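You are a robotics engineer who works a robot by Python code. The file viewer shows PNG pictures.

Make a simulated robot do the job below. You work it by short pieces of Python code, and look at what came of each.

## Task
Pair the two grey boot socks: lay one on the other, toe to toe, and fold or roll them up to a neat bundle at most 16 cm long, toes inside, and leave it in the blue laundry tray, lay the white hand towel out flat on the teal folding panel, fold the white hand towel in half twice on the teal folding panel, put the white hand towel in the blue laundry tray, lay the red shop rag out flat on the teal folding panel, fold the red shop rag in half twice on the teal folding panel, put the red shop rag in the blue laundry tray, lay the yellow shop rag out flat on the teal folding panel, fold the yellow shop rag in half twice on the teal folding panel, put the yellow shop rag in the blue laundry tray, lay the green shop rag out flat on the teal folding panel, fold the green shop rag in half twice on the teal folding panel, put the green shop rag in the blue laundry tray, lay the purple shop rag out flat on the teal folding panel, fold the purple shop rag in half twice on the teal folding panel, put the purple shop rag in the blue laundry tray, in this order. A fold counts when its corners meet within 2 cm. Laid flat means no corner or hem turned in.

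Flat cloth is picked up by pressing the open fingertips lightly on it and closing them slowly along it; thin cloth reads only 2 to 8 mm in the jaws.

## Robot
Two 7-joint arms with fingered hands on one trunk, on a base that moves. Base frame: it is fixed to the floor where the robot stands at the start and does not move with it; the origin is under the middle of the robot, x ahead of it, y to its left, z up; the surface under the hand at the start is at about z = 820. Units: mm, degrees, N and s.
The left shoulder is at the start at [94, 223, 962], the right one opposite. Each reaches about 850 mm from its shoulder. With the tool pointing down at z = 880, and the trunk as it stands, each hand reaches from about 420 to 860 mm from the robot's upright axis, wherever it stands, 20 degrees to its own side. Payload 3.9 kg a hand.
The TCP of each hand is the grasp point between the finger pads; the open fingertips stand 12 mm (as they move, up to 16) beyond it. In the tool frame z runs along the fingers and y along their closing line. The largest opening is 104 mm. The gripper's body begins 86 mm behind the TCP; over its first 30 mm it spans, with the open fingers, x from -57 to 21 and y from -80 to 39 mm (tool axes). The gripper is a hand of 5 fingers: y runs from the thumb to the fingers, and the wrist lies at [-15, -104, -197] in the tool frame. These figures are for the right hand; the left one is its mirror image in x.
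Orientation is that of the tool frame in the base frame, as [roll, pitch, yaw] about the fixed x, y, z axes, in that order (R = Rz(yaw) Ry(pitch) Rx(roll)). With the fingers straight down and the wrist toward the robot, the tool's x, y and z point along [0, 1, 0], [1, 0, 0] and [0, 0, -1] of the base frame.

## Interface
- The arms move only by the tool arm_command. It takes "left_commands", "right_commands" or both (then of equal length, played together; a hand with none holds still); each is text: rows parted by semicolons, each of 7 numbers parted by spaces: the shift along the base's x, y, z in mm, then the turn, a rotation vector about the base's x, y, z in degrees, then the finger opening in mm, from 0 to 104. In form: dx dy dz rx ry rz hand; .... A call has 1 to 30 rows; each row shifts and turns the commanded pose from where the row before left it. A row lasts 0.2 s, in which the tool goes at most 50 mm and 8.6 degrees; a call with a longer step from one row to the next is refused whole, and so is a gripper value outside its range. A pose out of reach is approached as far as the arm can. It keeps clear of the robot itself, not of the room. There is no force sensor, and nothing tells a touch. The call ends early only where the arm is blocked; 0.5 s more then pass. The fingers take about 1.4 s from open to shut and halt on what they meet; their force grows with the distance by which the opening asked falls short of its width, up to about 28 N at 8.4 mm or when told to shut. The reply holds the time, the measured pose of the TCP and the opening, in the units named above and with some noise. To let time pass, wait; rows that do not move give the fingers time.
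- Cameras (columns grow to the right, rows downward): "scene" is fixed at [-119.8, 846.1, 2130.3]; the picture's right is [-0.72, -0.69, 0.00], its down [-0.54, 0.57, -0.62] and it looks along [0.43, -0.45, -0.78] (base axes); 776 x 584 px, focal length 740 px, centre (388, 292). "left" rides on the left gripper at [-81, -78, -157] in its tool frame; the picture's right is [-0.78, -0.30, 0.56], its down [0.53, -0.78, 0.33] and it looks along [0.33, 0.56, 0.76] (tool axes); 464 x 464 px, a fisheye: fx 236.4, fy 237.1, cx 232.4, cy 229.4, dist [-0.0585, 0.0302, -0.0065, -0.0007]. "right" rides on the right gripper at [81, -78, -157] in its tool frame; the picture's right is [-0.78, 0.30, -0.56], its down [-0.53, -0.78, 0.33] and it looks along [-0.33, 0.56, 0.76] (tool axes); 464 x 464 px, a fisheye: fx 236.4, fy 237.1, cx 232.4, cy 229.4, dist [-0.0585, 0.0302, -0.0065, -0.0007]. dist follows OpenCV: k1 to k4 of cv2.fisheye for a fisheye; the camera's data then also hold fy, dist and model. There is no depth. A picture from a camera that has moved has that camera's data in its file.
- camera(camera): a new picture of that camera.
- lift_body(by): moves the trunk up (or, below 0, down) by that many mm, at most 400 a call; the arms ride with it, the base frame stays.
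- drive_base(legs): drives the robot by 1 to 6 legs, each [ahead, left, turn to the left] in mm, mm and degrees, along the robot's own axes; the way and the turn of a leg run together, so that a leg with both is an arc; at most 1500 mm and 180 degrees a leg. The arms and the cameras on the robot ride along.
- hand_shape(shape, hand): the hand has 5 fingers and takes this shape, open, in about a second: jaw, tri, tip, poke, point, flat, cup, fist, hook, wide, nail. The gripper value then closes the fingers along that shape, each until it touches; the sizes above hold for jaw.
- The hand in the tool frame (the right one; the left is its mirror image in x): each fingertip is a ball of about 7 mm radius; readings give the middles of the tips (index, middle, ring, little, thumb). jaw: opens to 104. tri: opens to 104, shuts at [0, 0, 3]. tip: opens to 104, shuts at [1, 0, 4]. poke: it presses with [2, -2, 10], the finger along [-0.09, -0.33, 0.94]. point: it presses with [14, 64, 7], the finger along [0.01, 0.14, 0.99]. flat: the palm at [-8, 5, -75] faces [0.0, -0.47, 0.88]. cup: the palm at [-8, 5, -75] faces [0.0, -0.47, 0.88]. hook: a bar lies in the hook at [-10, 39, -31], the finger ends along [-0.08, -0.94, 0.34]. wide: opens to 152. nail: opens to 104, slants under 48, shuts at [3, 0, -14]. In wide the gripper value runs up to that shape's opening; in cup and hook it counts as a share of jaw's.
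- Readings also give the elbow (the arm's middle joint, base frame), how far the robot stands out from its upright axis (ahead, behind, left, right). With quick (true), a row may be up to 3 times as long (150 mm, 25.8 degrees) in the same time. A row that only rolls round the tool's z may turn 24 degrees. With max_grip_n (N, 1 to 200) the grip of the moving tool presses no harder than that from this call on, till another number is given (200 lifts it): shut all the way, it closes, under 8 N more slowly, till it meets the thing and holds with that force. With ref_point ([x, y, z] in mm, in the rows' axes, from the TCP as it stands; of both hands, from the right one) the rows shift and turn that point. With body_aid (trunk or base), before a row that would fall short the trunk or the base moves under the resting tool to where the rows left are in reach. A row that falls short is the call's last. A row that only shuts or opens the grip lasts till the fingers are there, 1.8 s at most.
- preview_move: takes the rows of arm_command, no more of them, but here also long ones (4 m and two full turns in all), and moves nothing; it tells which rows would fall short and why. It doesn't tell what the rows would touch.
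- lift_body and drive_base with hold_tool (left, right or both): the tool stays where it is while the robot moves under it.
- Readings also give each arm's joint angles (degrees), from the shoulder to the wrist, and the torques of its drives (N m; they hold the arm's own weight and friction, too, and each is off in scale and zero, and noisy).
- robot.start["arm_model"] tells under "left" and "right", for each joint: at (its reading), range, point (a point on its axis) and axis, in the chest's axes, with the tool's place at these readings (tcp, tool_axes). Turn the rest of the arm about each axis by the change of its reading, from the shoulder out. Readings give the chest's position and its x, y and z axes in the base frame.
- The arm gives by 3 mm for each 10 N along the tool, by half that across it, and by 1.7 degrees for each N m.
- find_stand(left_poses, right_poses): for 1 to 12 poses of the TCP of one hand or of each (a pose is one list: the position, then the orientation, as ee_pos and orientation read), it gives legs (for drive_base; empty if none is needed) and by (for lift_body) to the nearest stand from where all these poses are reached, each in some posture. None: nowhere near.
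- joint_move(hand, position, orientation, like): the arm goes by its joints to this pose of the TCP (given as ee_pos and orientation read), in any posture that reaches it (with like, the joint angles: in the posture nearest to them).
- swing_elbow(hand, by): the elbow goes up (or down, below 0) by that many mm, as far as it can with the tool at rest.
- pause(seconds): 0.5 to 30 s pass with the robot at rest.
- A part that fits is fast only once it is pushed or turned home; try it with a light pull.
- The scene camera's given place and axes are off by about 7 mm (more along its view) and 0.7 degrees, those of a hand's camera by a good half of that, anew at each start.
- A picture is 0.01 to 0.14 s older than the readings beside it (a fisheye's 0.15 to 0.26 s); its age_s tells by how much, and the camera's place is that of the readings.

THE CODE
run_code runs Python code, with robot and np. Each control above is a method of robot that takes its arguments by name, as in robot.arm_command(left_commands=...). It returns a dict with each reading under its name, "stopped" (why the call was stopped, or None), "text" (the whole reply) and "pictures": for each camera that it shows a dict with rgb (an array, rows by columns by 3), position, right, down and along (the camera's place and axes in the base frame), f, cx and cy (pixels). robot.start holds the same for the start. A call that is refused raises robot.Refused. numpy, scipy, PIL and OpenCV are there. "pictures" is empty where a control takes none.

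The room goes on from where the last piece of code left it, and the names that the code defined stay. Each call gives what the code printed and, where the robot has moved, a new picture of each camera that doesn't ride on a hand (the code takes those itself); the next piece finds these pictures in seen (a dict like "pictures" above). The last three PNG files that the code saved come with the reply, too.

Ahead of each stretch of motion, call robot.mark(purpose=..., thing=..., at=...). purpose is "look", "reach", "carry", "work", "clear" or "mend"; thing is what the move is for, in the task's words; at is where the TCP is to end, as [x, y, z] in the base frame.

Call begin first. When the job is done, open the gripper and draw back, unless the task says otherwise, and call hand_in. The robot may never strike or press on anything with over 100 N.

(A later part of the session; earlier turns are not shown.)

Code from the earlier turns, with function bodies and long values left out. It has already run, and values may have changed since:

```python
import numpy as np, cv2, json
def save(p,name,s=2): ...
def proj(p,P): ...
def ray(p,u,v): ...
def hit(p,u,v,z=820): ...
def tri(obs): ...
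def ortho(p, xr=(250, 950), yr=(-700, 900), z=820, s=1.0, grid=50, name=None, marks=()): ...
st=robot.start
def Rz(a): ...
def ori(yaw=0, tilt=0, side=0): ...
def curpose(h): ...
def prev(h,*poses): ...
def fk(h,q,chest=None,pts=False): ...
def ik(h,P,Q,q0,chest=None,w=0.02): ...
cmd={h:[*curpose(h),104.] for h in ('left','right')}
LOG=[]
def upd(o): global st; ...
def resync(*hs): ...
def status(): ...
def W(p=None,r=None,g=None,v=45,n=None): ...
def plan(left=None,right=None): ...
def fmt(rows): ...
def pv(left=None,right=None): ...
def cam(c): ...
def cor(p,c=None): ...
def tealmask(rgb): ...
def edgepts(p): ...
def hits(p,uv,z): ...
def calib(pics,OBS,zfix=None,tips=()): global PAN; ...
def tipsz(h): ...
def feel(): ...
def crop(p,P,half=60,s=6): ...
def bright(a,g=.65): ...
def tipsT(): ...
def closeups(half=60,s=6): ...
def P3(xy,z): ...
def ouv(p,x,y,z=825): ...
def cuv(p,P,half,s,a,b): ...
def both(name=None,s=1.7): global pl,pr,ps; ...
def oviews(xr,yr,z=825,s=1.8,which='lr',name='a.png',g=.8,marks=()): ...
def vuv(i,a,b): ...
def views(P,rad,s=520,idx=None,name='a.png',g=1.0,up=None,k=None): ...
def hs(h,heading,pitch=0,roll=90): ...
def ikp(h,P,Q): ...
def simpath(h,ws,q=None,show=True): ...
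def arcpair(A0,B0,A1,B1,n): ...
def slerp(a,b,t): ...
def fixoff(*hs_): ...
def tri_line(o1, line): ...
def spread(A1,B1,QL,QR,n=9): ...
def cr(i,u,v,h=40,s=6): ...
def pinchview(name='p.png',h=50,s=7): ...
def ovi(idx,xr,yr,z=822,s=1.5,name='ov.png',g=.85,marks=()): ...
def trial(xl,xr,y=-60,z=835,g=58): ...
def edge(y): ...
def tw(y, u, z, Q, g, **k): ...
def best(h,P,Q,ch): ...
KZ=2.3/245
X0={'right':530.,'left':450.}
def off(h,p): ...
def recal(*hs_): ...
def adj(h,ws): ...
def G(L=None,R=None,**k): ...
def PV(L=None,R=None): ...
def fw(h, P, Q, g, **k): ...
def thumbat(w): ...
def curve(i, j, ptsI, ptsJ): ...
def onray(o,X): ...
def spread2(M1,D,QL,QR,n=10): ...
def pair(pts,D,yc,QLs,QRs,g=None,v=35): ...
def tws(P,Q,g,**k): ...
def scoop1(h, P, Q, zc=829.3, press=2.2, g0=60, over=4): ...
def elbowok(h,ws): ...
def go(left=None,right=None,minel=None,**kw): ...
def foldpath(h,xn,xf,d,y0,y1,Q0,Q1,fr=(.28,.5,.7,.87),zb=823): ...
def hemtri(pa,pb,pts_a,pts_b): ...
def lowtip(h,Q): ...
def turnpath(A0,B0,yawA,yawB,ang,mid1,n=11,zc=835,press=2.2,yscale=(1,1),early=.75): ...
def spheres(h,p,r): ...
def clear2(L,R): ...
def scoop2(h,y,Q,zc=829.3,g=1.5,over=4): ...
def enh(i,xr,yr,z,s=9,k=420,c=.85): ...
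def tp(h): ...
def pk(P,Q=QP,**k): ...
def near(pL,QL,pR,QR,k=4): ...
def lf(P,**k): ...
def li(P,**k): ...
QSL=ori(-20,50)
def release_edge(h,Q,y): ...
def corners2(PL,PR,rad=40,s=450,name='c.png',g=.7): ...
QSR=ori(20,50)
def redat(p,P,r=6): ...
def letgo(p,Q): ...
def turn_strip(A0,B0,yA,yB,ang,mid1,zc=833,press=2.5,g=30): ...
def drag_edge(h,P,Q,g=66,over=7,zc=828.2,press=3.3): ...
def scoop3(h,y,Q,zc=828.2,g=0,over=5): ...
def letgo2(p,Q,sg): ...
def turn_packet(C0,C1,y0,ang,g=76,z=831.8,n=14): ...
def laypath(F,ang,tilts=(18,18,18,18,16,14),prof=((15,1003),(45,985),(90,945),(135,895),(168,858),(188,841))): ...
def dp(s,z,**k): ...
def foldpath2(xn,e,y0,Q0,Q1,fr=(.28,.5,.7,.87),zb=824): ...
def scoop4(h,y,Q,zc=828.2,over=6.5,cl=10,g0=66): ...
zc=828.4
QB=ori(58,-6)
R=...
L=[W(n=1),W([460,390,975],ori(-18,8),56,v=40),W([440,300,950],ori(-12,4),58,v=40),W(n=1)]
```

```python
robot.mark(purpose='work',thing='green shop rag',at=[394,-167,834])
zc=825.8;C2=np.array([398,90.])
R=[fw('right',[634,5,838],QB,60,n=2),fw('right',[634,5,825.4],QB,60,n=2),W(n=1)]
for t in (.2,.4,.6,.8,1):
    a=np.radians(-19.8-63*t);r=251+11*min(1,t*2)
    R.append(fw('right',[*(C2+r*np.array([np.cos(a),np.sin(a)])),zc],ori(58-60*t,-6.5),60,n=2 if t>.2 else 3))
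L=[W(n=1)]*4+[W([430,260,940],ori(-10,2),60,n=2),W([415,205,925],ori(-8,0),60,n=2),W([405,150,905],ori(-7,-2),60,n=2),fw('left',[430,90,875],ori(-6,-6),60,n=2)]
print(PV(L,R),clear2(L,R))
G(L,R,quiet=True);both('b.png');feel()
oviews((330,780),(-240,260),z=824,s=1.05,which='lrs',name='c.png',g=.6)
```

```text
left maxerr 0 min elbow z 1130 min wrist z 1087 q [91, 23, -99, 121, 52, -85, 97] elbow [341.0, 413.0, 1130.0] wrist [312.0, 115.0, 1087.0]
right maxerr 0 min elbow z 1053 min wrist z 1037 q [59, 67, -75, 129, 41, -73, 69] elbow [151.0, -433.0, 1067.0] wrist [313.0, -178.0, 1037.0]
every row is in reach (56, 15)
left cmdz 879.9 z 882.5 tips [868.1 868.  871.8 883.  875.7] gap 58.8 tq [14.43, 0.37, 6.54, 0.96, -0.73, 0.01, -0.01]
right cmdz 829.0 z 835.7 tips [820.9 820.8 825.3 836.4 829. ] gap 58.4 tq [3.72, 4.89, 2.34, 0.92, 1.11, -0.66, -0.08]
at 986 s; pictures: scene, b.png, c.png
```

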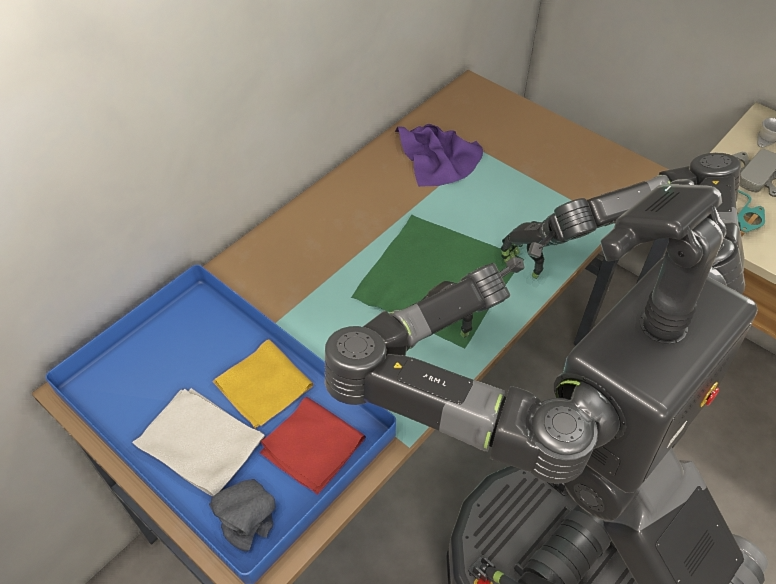

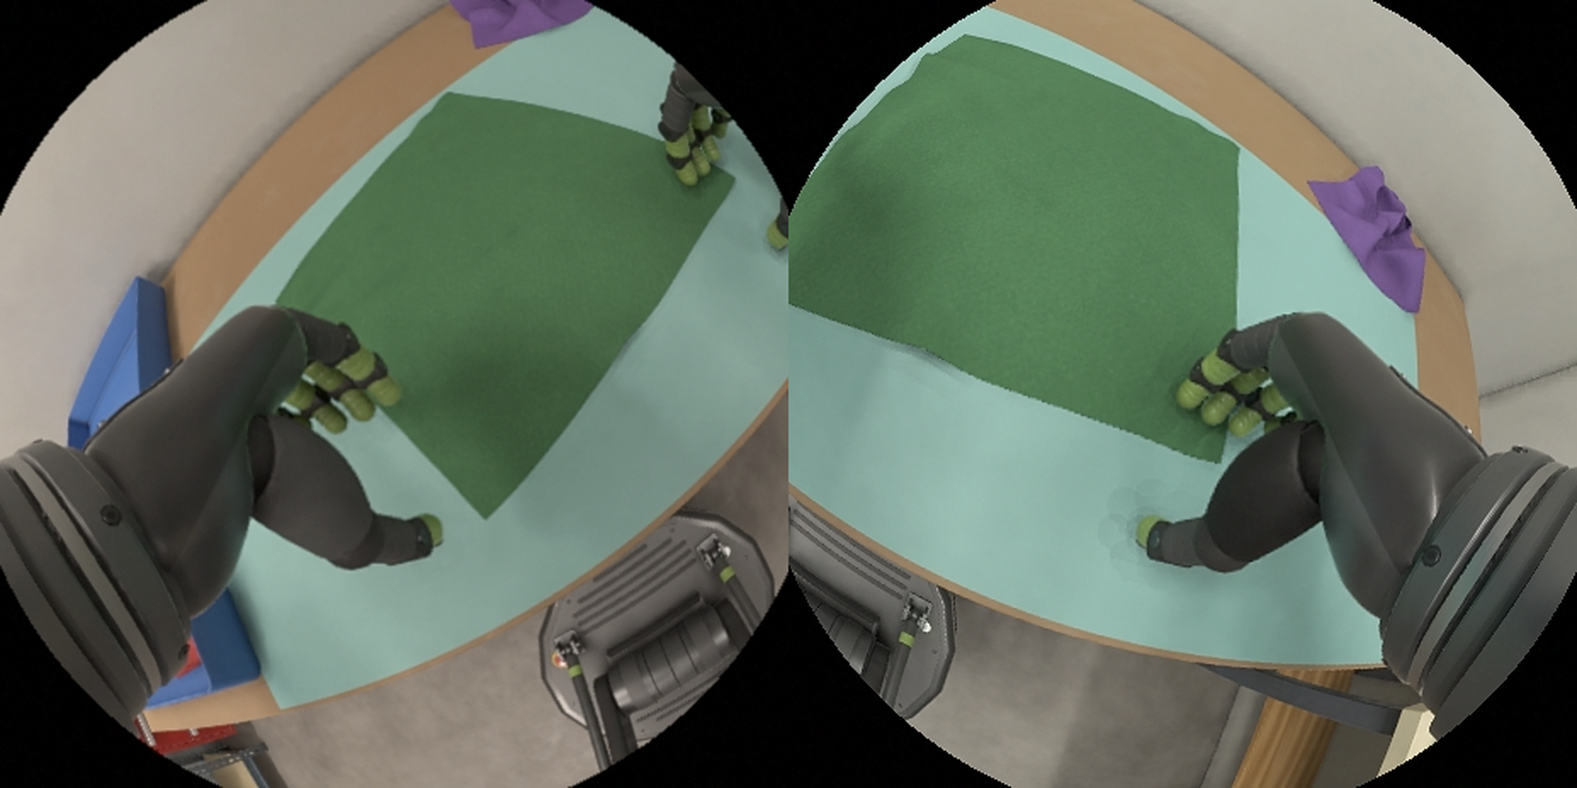

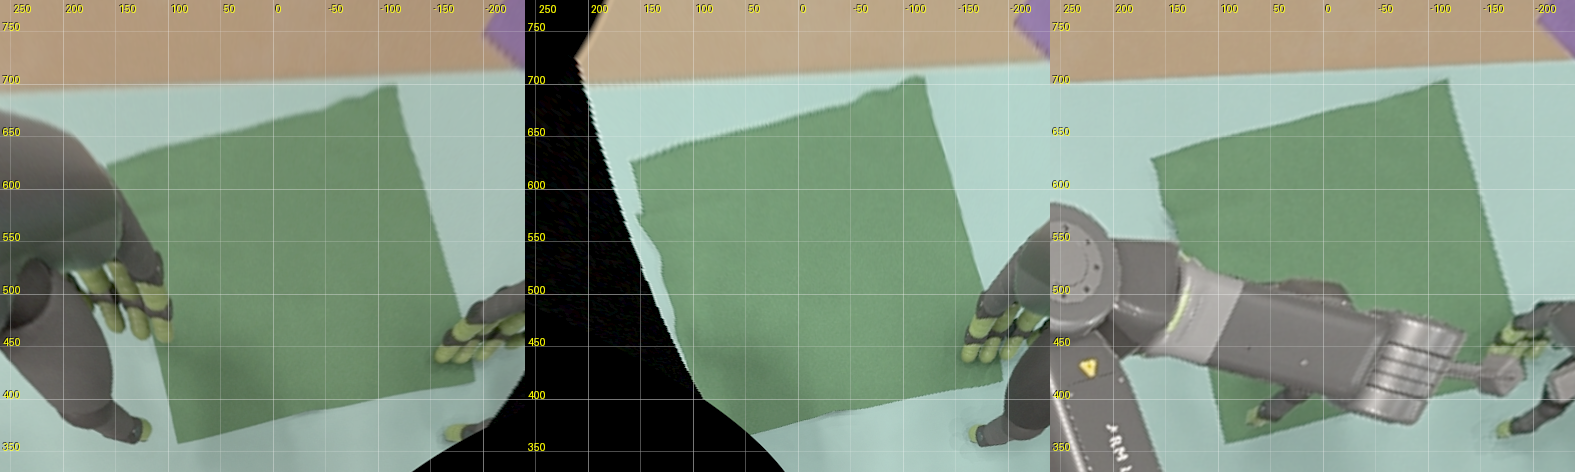

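```python
views((615,155,826),60,s=520,name='a.png',g=.55)
robot.mark(purpose='reach',thing='green shop rag',at=[350,76,834])
G([W(n=1)],[W(tp('right')+[0,0,3.5],n=1)],quiet=True)
o=upd(robot.drive_base(legs=[[-124,-100,0]],hold_tool='both'));print(o['stopped'],st['robot x, y, heading'])
resync()
for h in ('left','right'): X0[h]=cmd[h][0][0]
feel();print(tipsz('left').round(1)[:2],tipsz('right').round(1)[:2]);status();both()
oviews((330,780),(-240,260),z=823,s=1.05,which='lrs',name='c.png',g=.6)
```

```text
None [-118.8, -16.3, -0.8]
left cmdz 881.4 z 881.4 tips [867.  866.9 870.7 881.9 874.6] gap 58.8 tq [16.17, -0.73, 6.87, 0.06, -0.59, 0.33, 0.03]
right cmdz 836.5 z 836.5 tips [821.3 821.3 825.8 837.  830.2] gap 58.3 tq [10.63, 2.28, 6.08, 1.11, -0.07, 0.12, -0.04]
[[431.6  83.8 874. ]
 [433.2 100.7 873.9]] [[ 433.3 -161.6  828.3]
 [ 432.4 -178.3  828.3]]
left [396.3  93.8 881.4] err [0. 0. 0.] ang 0.0 gap 58.8 elbow [182.0, 383.0, 1138.0] q [94, 37, -100, 105, 58, -67, 70]
right [ 396.7 -165.7  836.5] err [0. 0. 0.] ang 0.0 gap 58.3 elbow [149.0, -435.0, 1041.0] q [70, 39, -77, 104, 44, -78, 66]
at 990 s; pictures: scene, a.png, c.png
```

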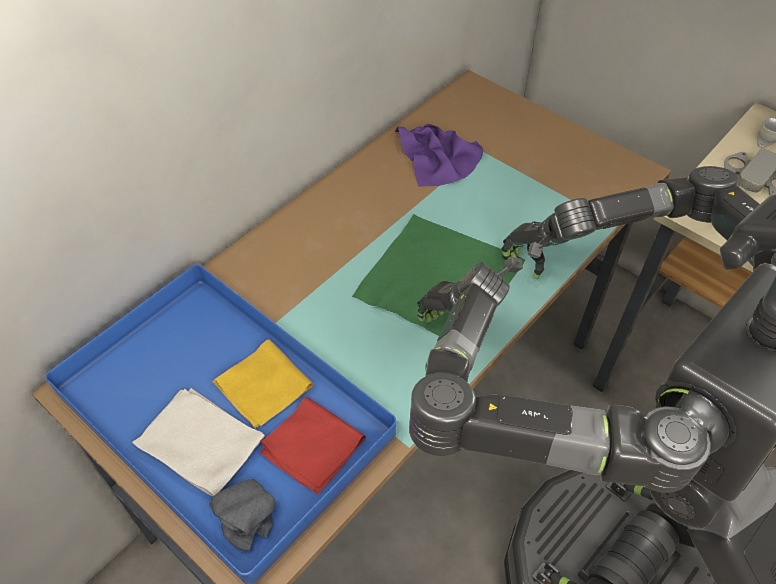

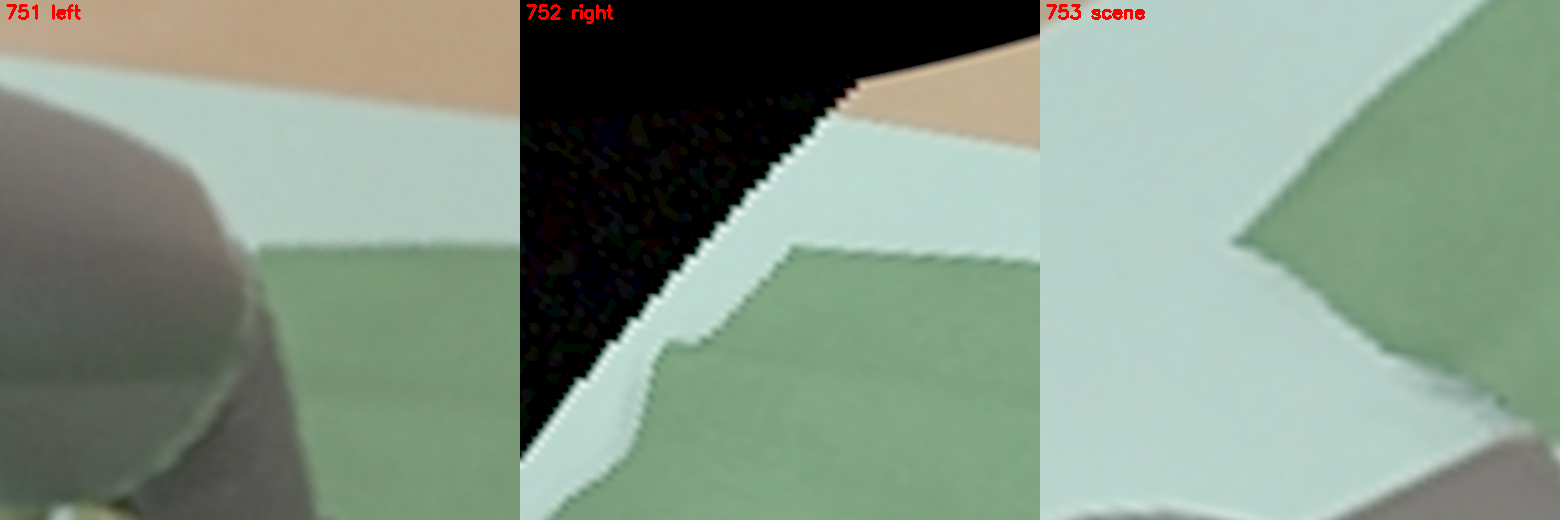

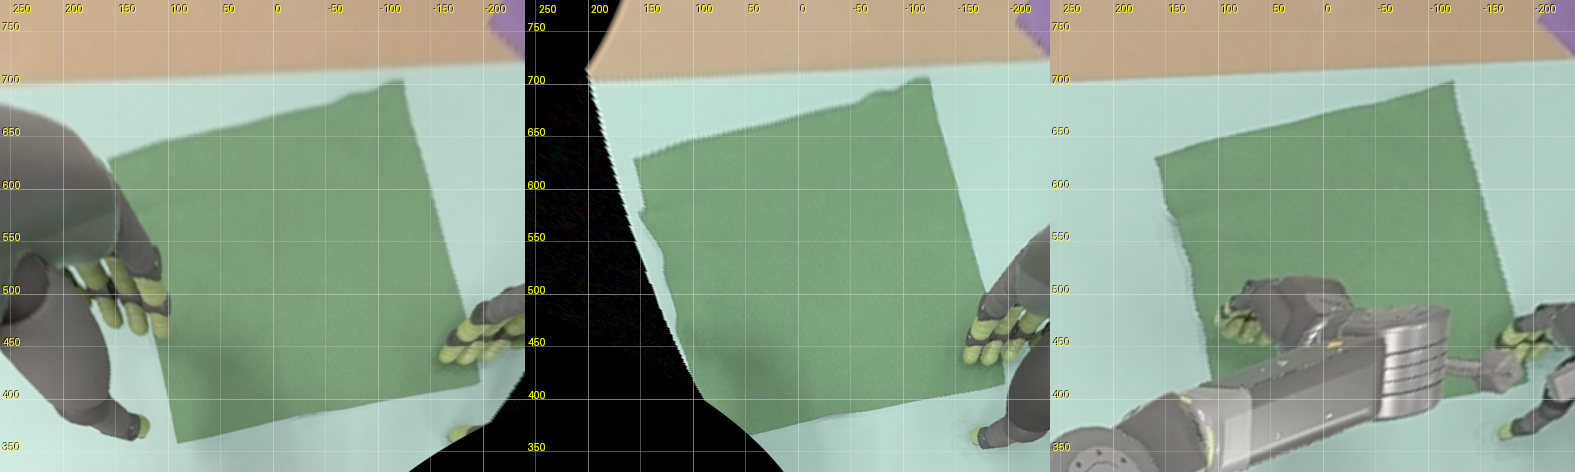

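```python
robot.mark(purpose='work',thing='green shop rag',at=[297,83,834])
zc=825.8
QL_=ori(-2,-7);QR_=cmd['right'][1]
L=[fw('left',[388,79,848],QL_,60,v=30),fw('left',[387,78,zc],QL_,60,n=3),fw('left',[334,83,zc],ori(-10,-7),60,n=5)]
R=[W(n=1),fw('right',[433,-170,zc],QR_,60,n=1),fw('right',[343.5,-170,zc],ori(-8,-6.5),60,n=5)]
print(PV(L,R),clear2(L,R))
G(L,R,quiet=True);both('b.png');feel()
oviews((280,660),(-240,170),z=823,s=1.3,which='lrs',name='c.png',g=.6)
```

```text
left maxerr 0 min elbow z 1114 min wrist z 1041 q [88, 41, -105, 122, 46, -70, 82] elbow [169.0, 405.0, 1114.0] wrist [222.0, 115.0, 1041.0]
right maxerr 0 min elbow z 1032 min wrist z 1040 q [67, 44, -79, 121, 39, -89, 82] elbow [128.0, -453.0, 1032.0] wrist [225.0, -166.0, 1041.0]
every row is in reach (38, 4)
left cmdz 833.0 z 835.8 tips [821.1 821.  824.7 836.2 829.4] gap 60.1 tq [11.13, 0.81, 4.07, 1.41, 0.23, 0.0, -0.08]
right cmdz 832.7 z 835.8 tips [821.5 820.8 825.3 836.4 829.3] gap 58.0 tq [7.96, 2.78, 3.55, 1.71, 0.77, -0.49, -0.13]
at 993 s; pictures: scene, b.png, c.png
```

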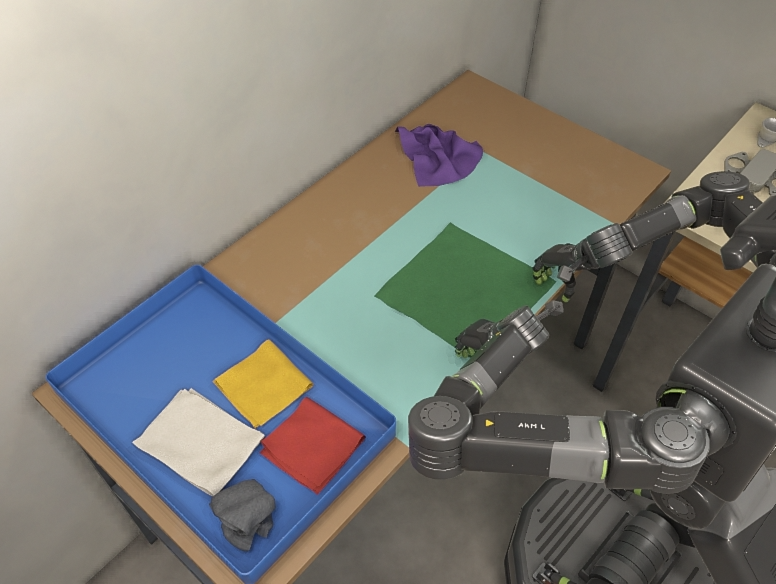

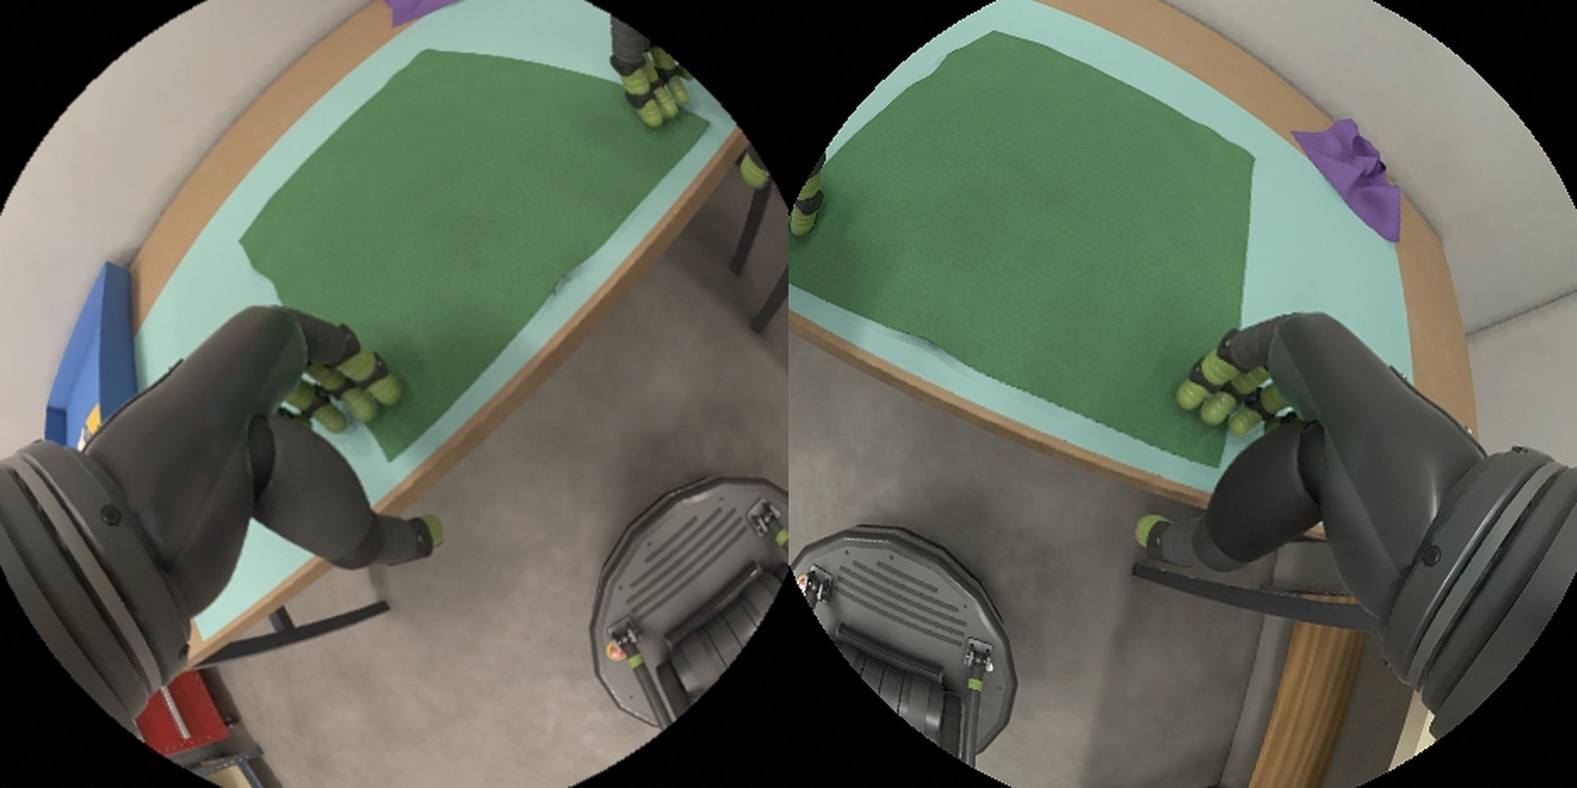

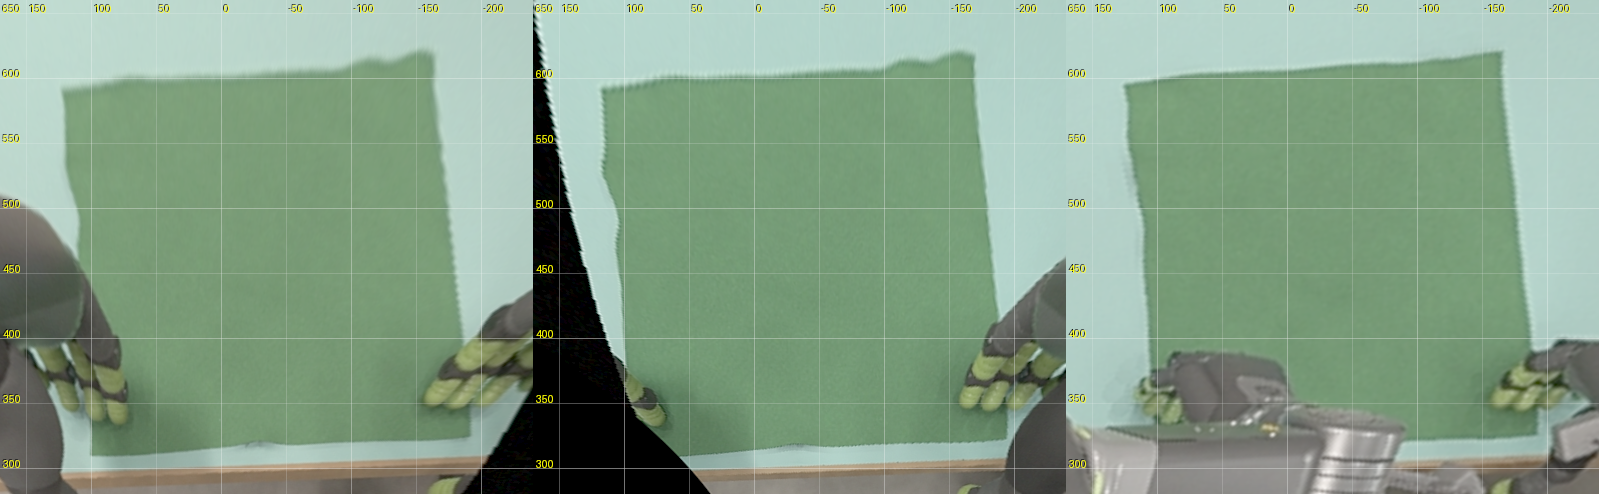

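```python
i0=len(LOG)-3
robot.mark(purpose='reach',thing='green shop rag',at=[297,89,822])
yL,yR=82,-173
L=[fw('left',[334,83,843],ori(-10,-6),60,n=2),fw('left',[edge(yL)+31,yL,851],QSL,66,n=7)]
R=[fw('right',[343.5,-170,843],ori(-8,-5.5),60,n=2),fw('right',[edge(yR)+31,yR,851],QSR,66,n=7)]
print(PV(L,R),clear2(L,R))
G(L,R,quiet=True);upd(robot.pause(seconds=1));both('b.png');recal()
oviews((280,660),(-240,170),z=823,s=2,which='s',name='c.png',g=.6)
views((490,110,823),90,s=520,name='a.png',g=.55,idx=[i0,i0+1,i0+2,len(LOG)-3,len(LOG)-2,len(LOG)-1])
```

```text
left maxerr 0 min elbow z 1011 min wrist z 869 q [60, 50, -115, 123, -57, -72, 115] elbow [90.0, 446.0, 1011.0] wrist [97.0, 178.0, 869.0]
right maxerr 0 min elbow z 1003 min wrist z 869 q [39, 62, -89, 121, -64, -52, 118] elbow [2.0, -519.0, 1003.0] wrist [109.0, -269.0, 869.0]
every row is in reach (41, 0)
at 997 s; pictures: scene, b.png, c.png, a.png
```

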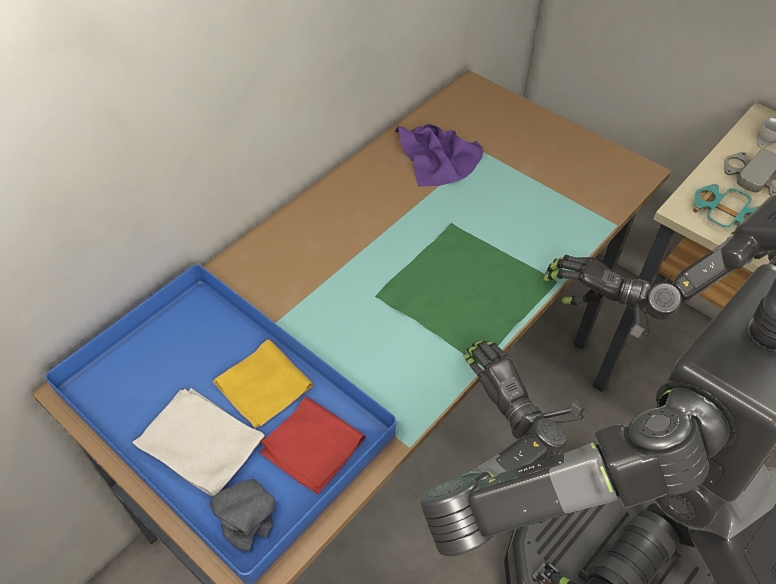

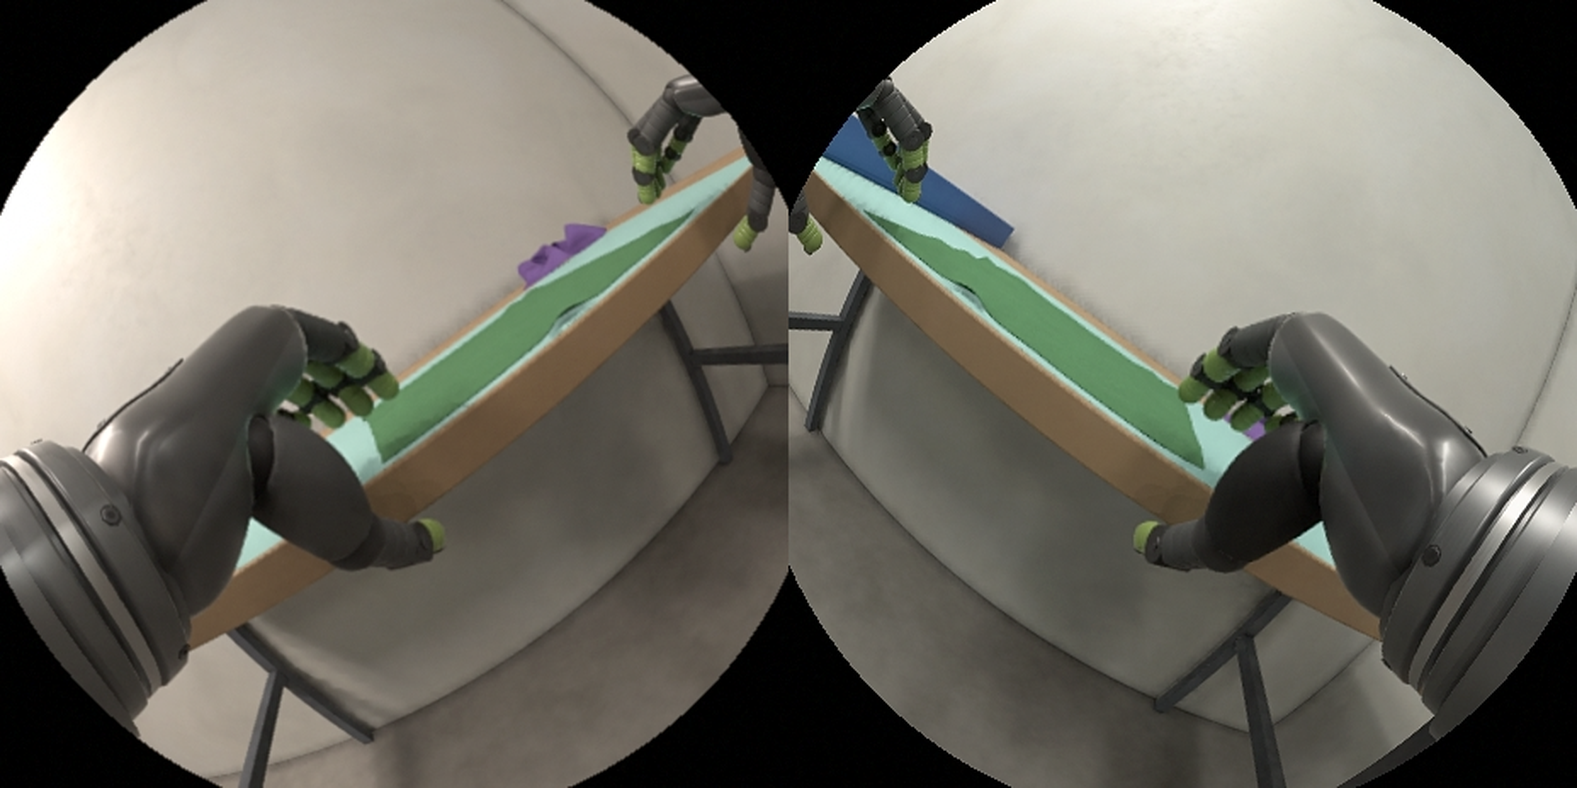

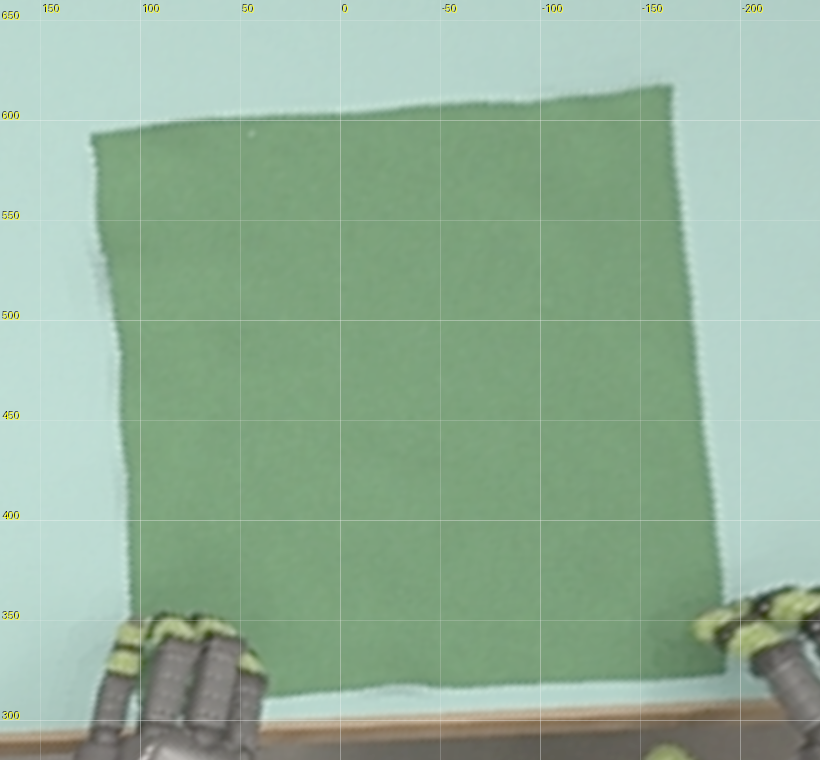

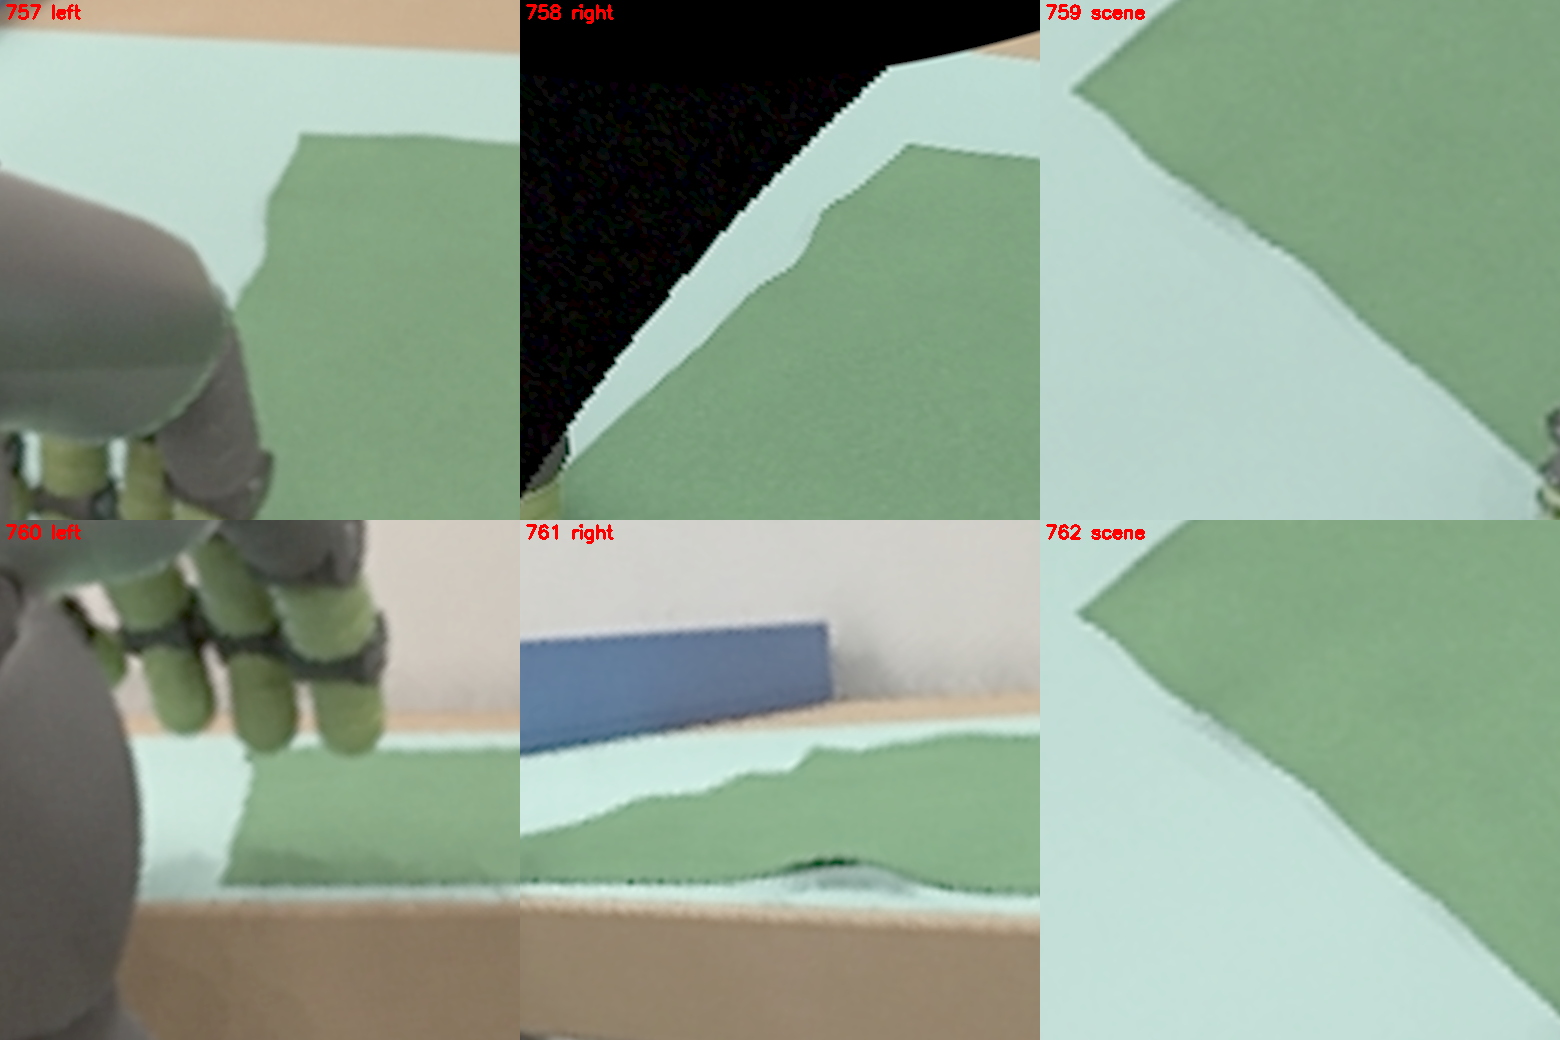

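```python
yL,yR=83,-172
robot.mark(purpose='work',thing='green shop rag',at=[272,90,800])
L=drag_edge('left',(335,yL),QSL,over=7);R=drag_edge('right',(348,yR),QSR,over=7)
print(PV(L,R))
G(L,R,quiet=True);both('b.png');feel()
corners2((edge(yL),yL,822),(edge(yR),yR,822),g=.6)
```

```text
left maxerr 0 min elbow z 993 min wrist z 844 q [55, 49, -116, 122, -62, -74, 117] elbow [79.0, 443.0, 993.0] wrist [73.0, 179.0, 844.0]
right maxerr 0 min elbow z 989 min wrist z 842 q [35, 61, -91, 120, -71, -55, 120] elbow [-6.0, -516.0, 991.0] wrist [84.0, -268.0, 842.0]
every row is in reach
left cmdz 797.2 z 799.3 tips [821.2 821.  823.1 831.2 759.3] gap 65.9 tq [8.35, 3.69, 3.71, 4.28, -0.78, -0.05, 0.11]
right cmdz 795.0 z 797.3 tips [819.5 819.1 821.5 828.8 757.4] gap 65.8 tq [3.86, 7.7, 3.56, 3.67, -0.08, -0.2, -0.09]
at 999 s; pictures: scene, b.png, c.png
```

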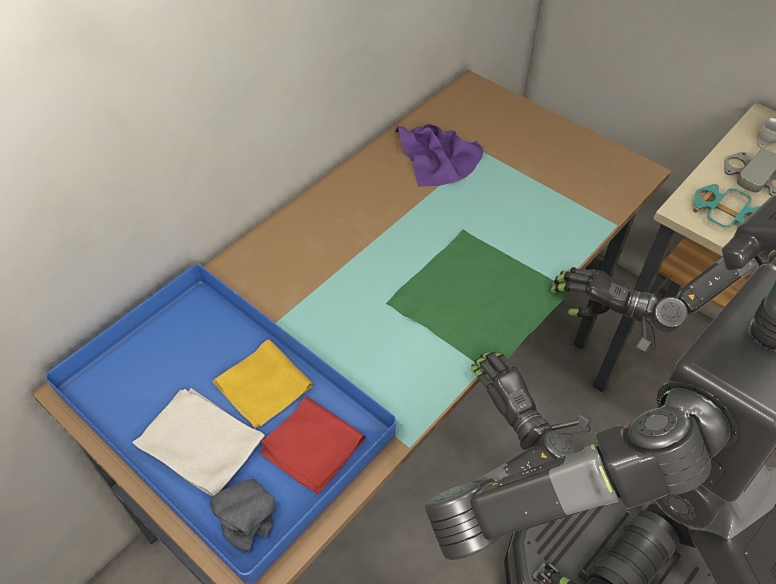

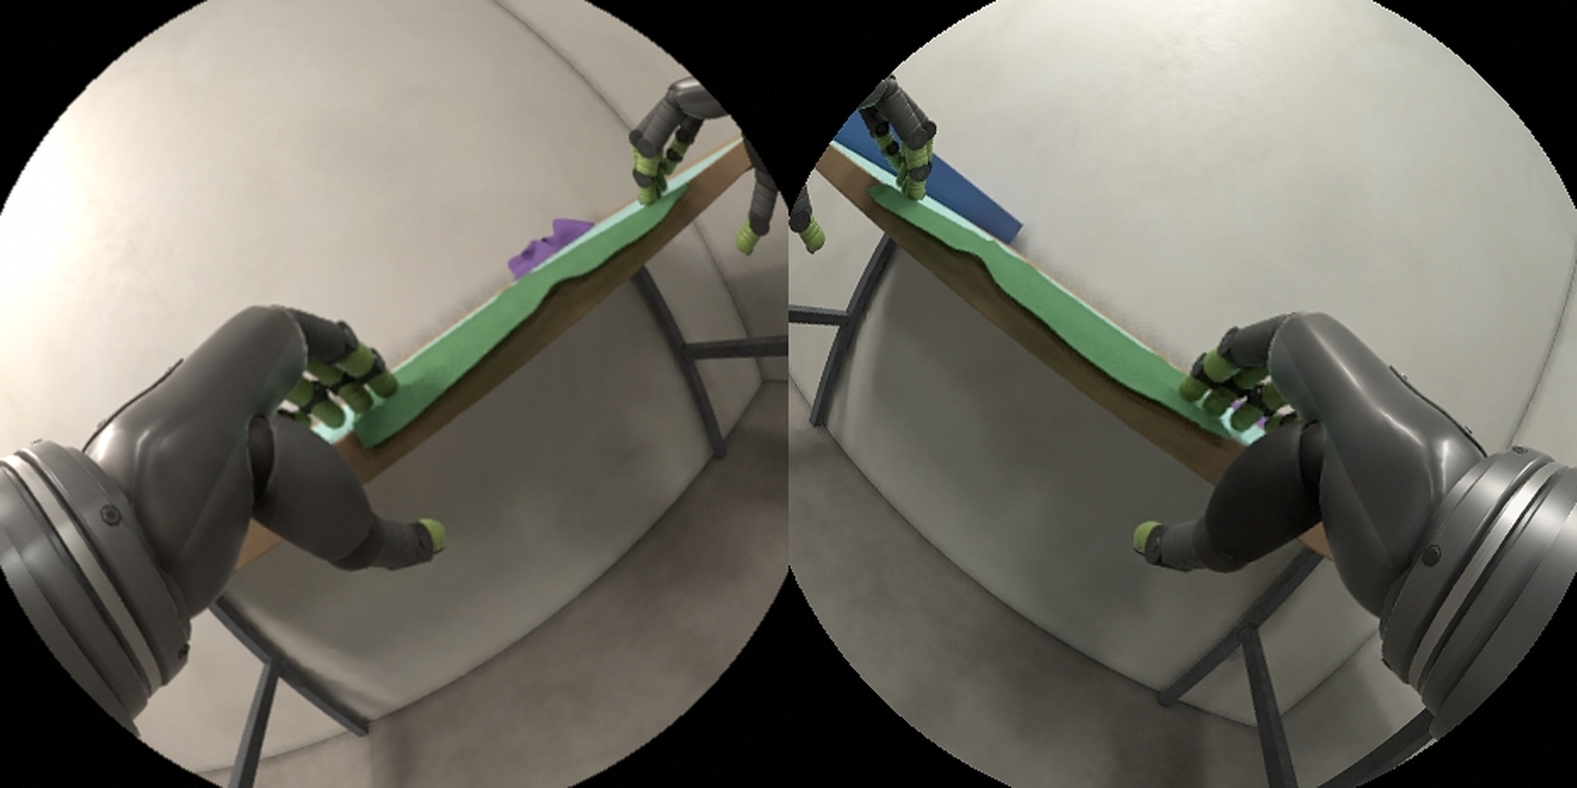

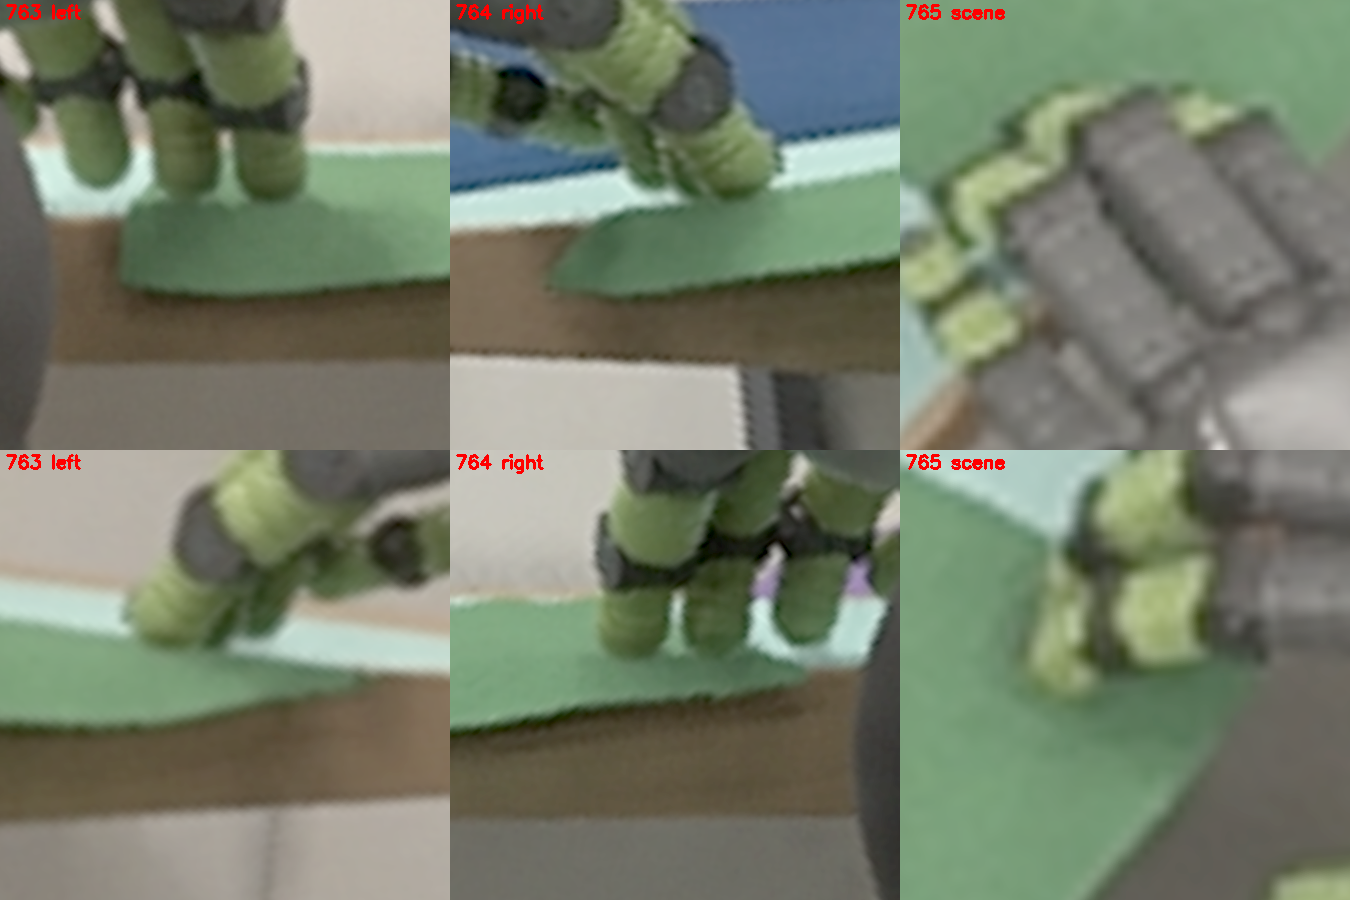

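```python
robot.mark(purpose='work',thing='green shop rag',at=[294,85,855])
L=scoop4('left',yL,QSL,over=7);R=scoop4('right',yR,QSR,over=7,zc=829.2)
L+=[W(L[3]['p']+[8,0,24],QSL,0,n=2)];R+=[W(R[3]['p']+[8,0,23],QSR,0,n=2)]
G(L,R,quiet=True);both('b.png');print(st['left_fingertips'],st['right_fingertips'])
corners2(tp('left'),tp('right'),g=.6)
oviews((280,660),(-240,170),z=823,s=2,which='s',name='a.png',g=.6)
```

```text
[[-6.5, 3.2, 4.2], [10.9, 4.2, 3.6], [27.1, -0.4, 0.3], [41.4, 1.8, -11.9], [1.0, -6.9, 3.9]] [[6.4, 3.2, 4.8], [-10.8, 0.5, 4.7], [-28.4, 0.0, 0.4], [-41.9, 0.8, -11.9], [0.0, -11.6, 3.7]]
at 1002 s; pictures: scene, b.png, c.png, a.png
```

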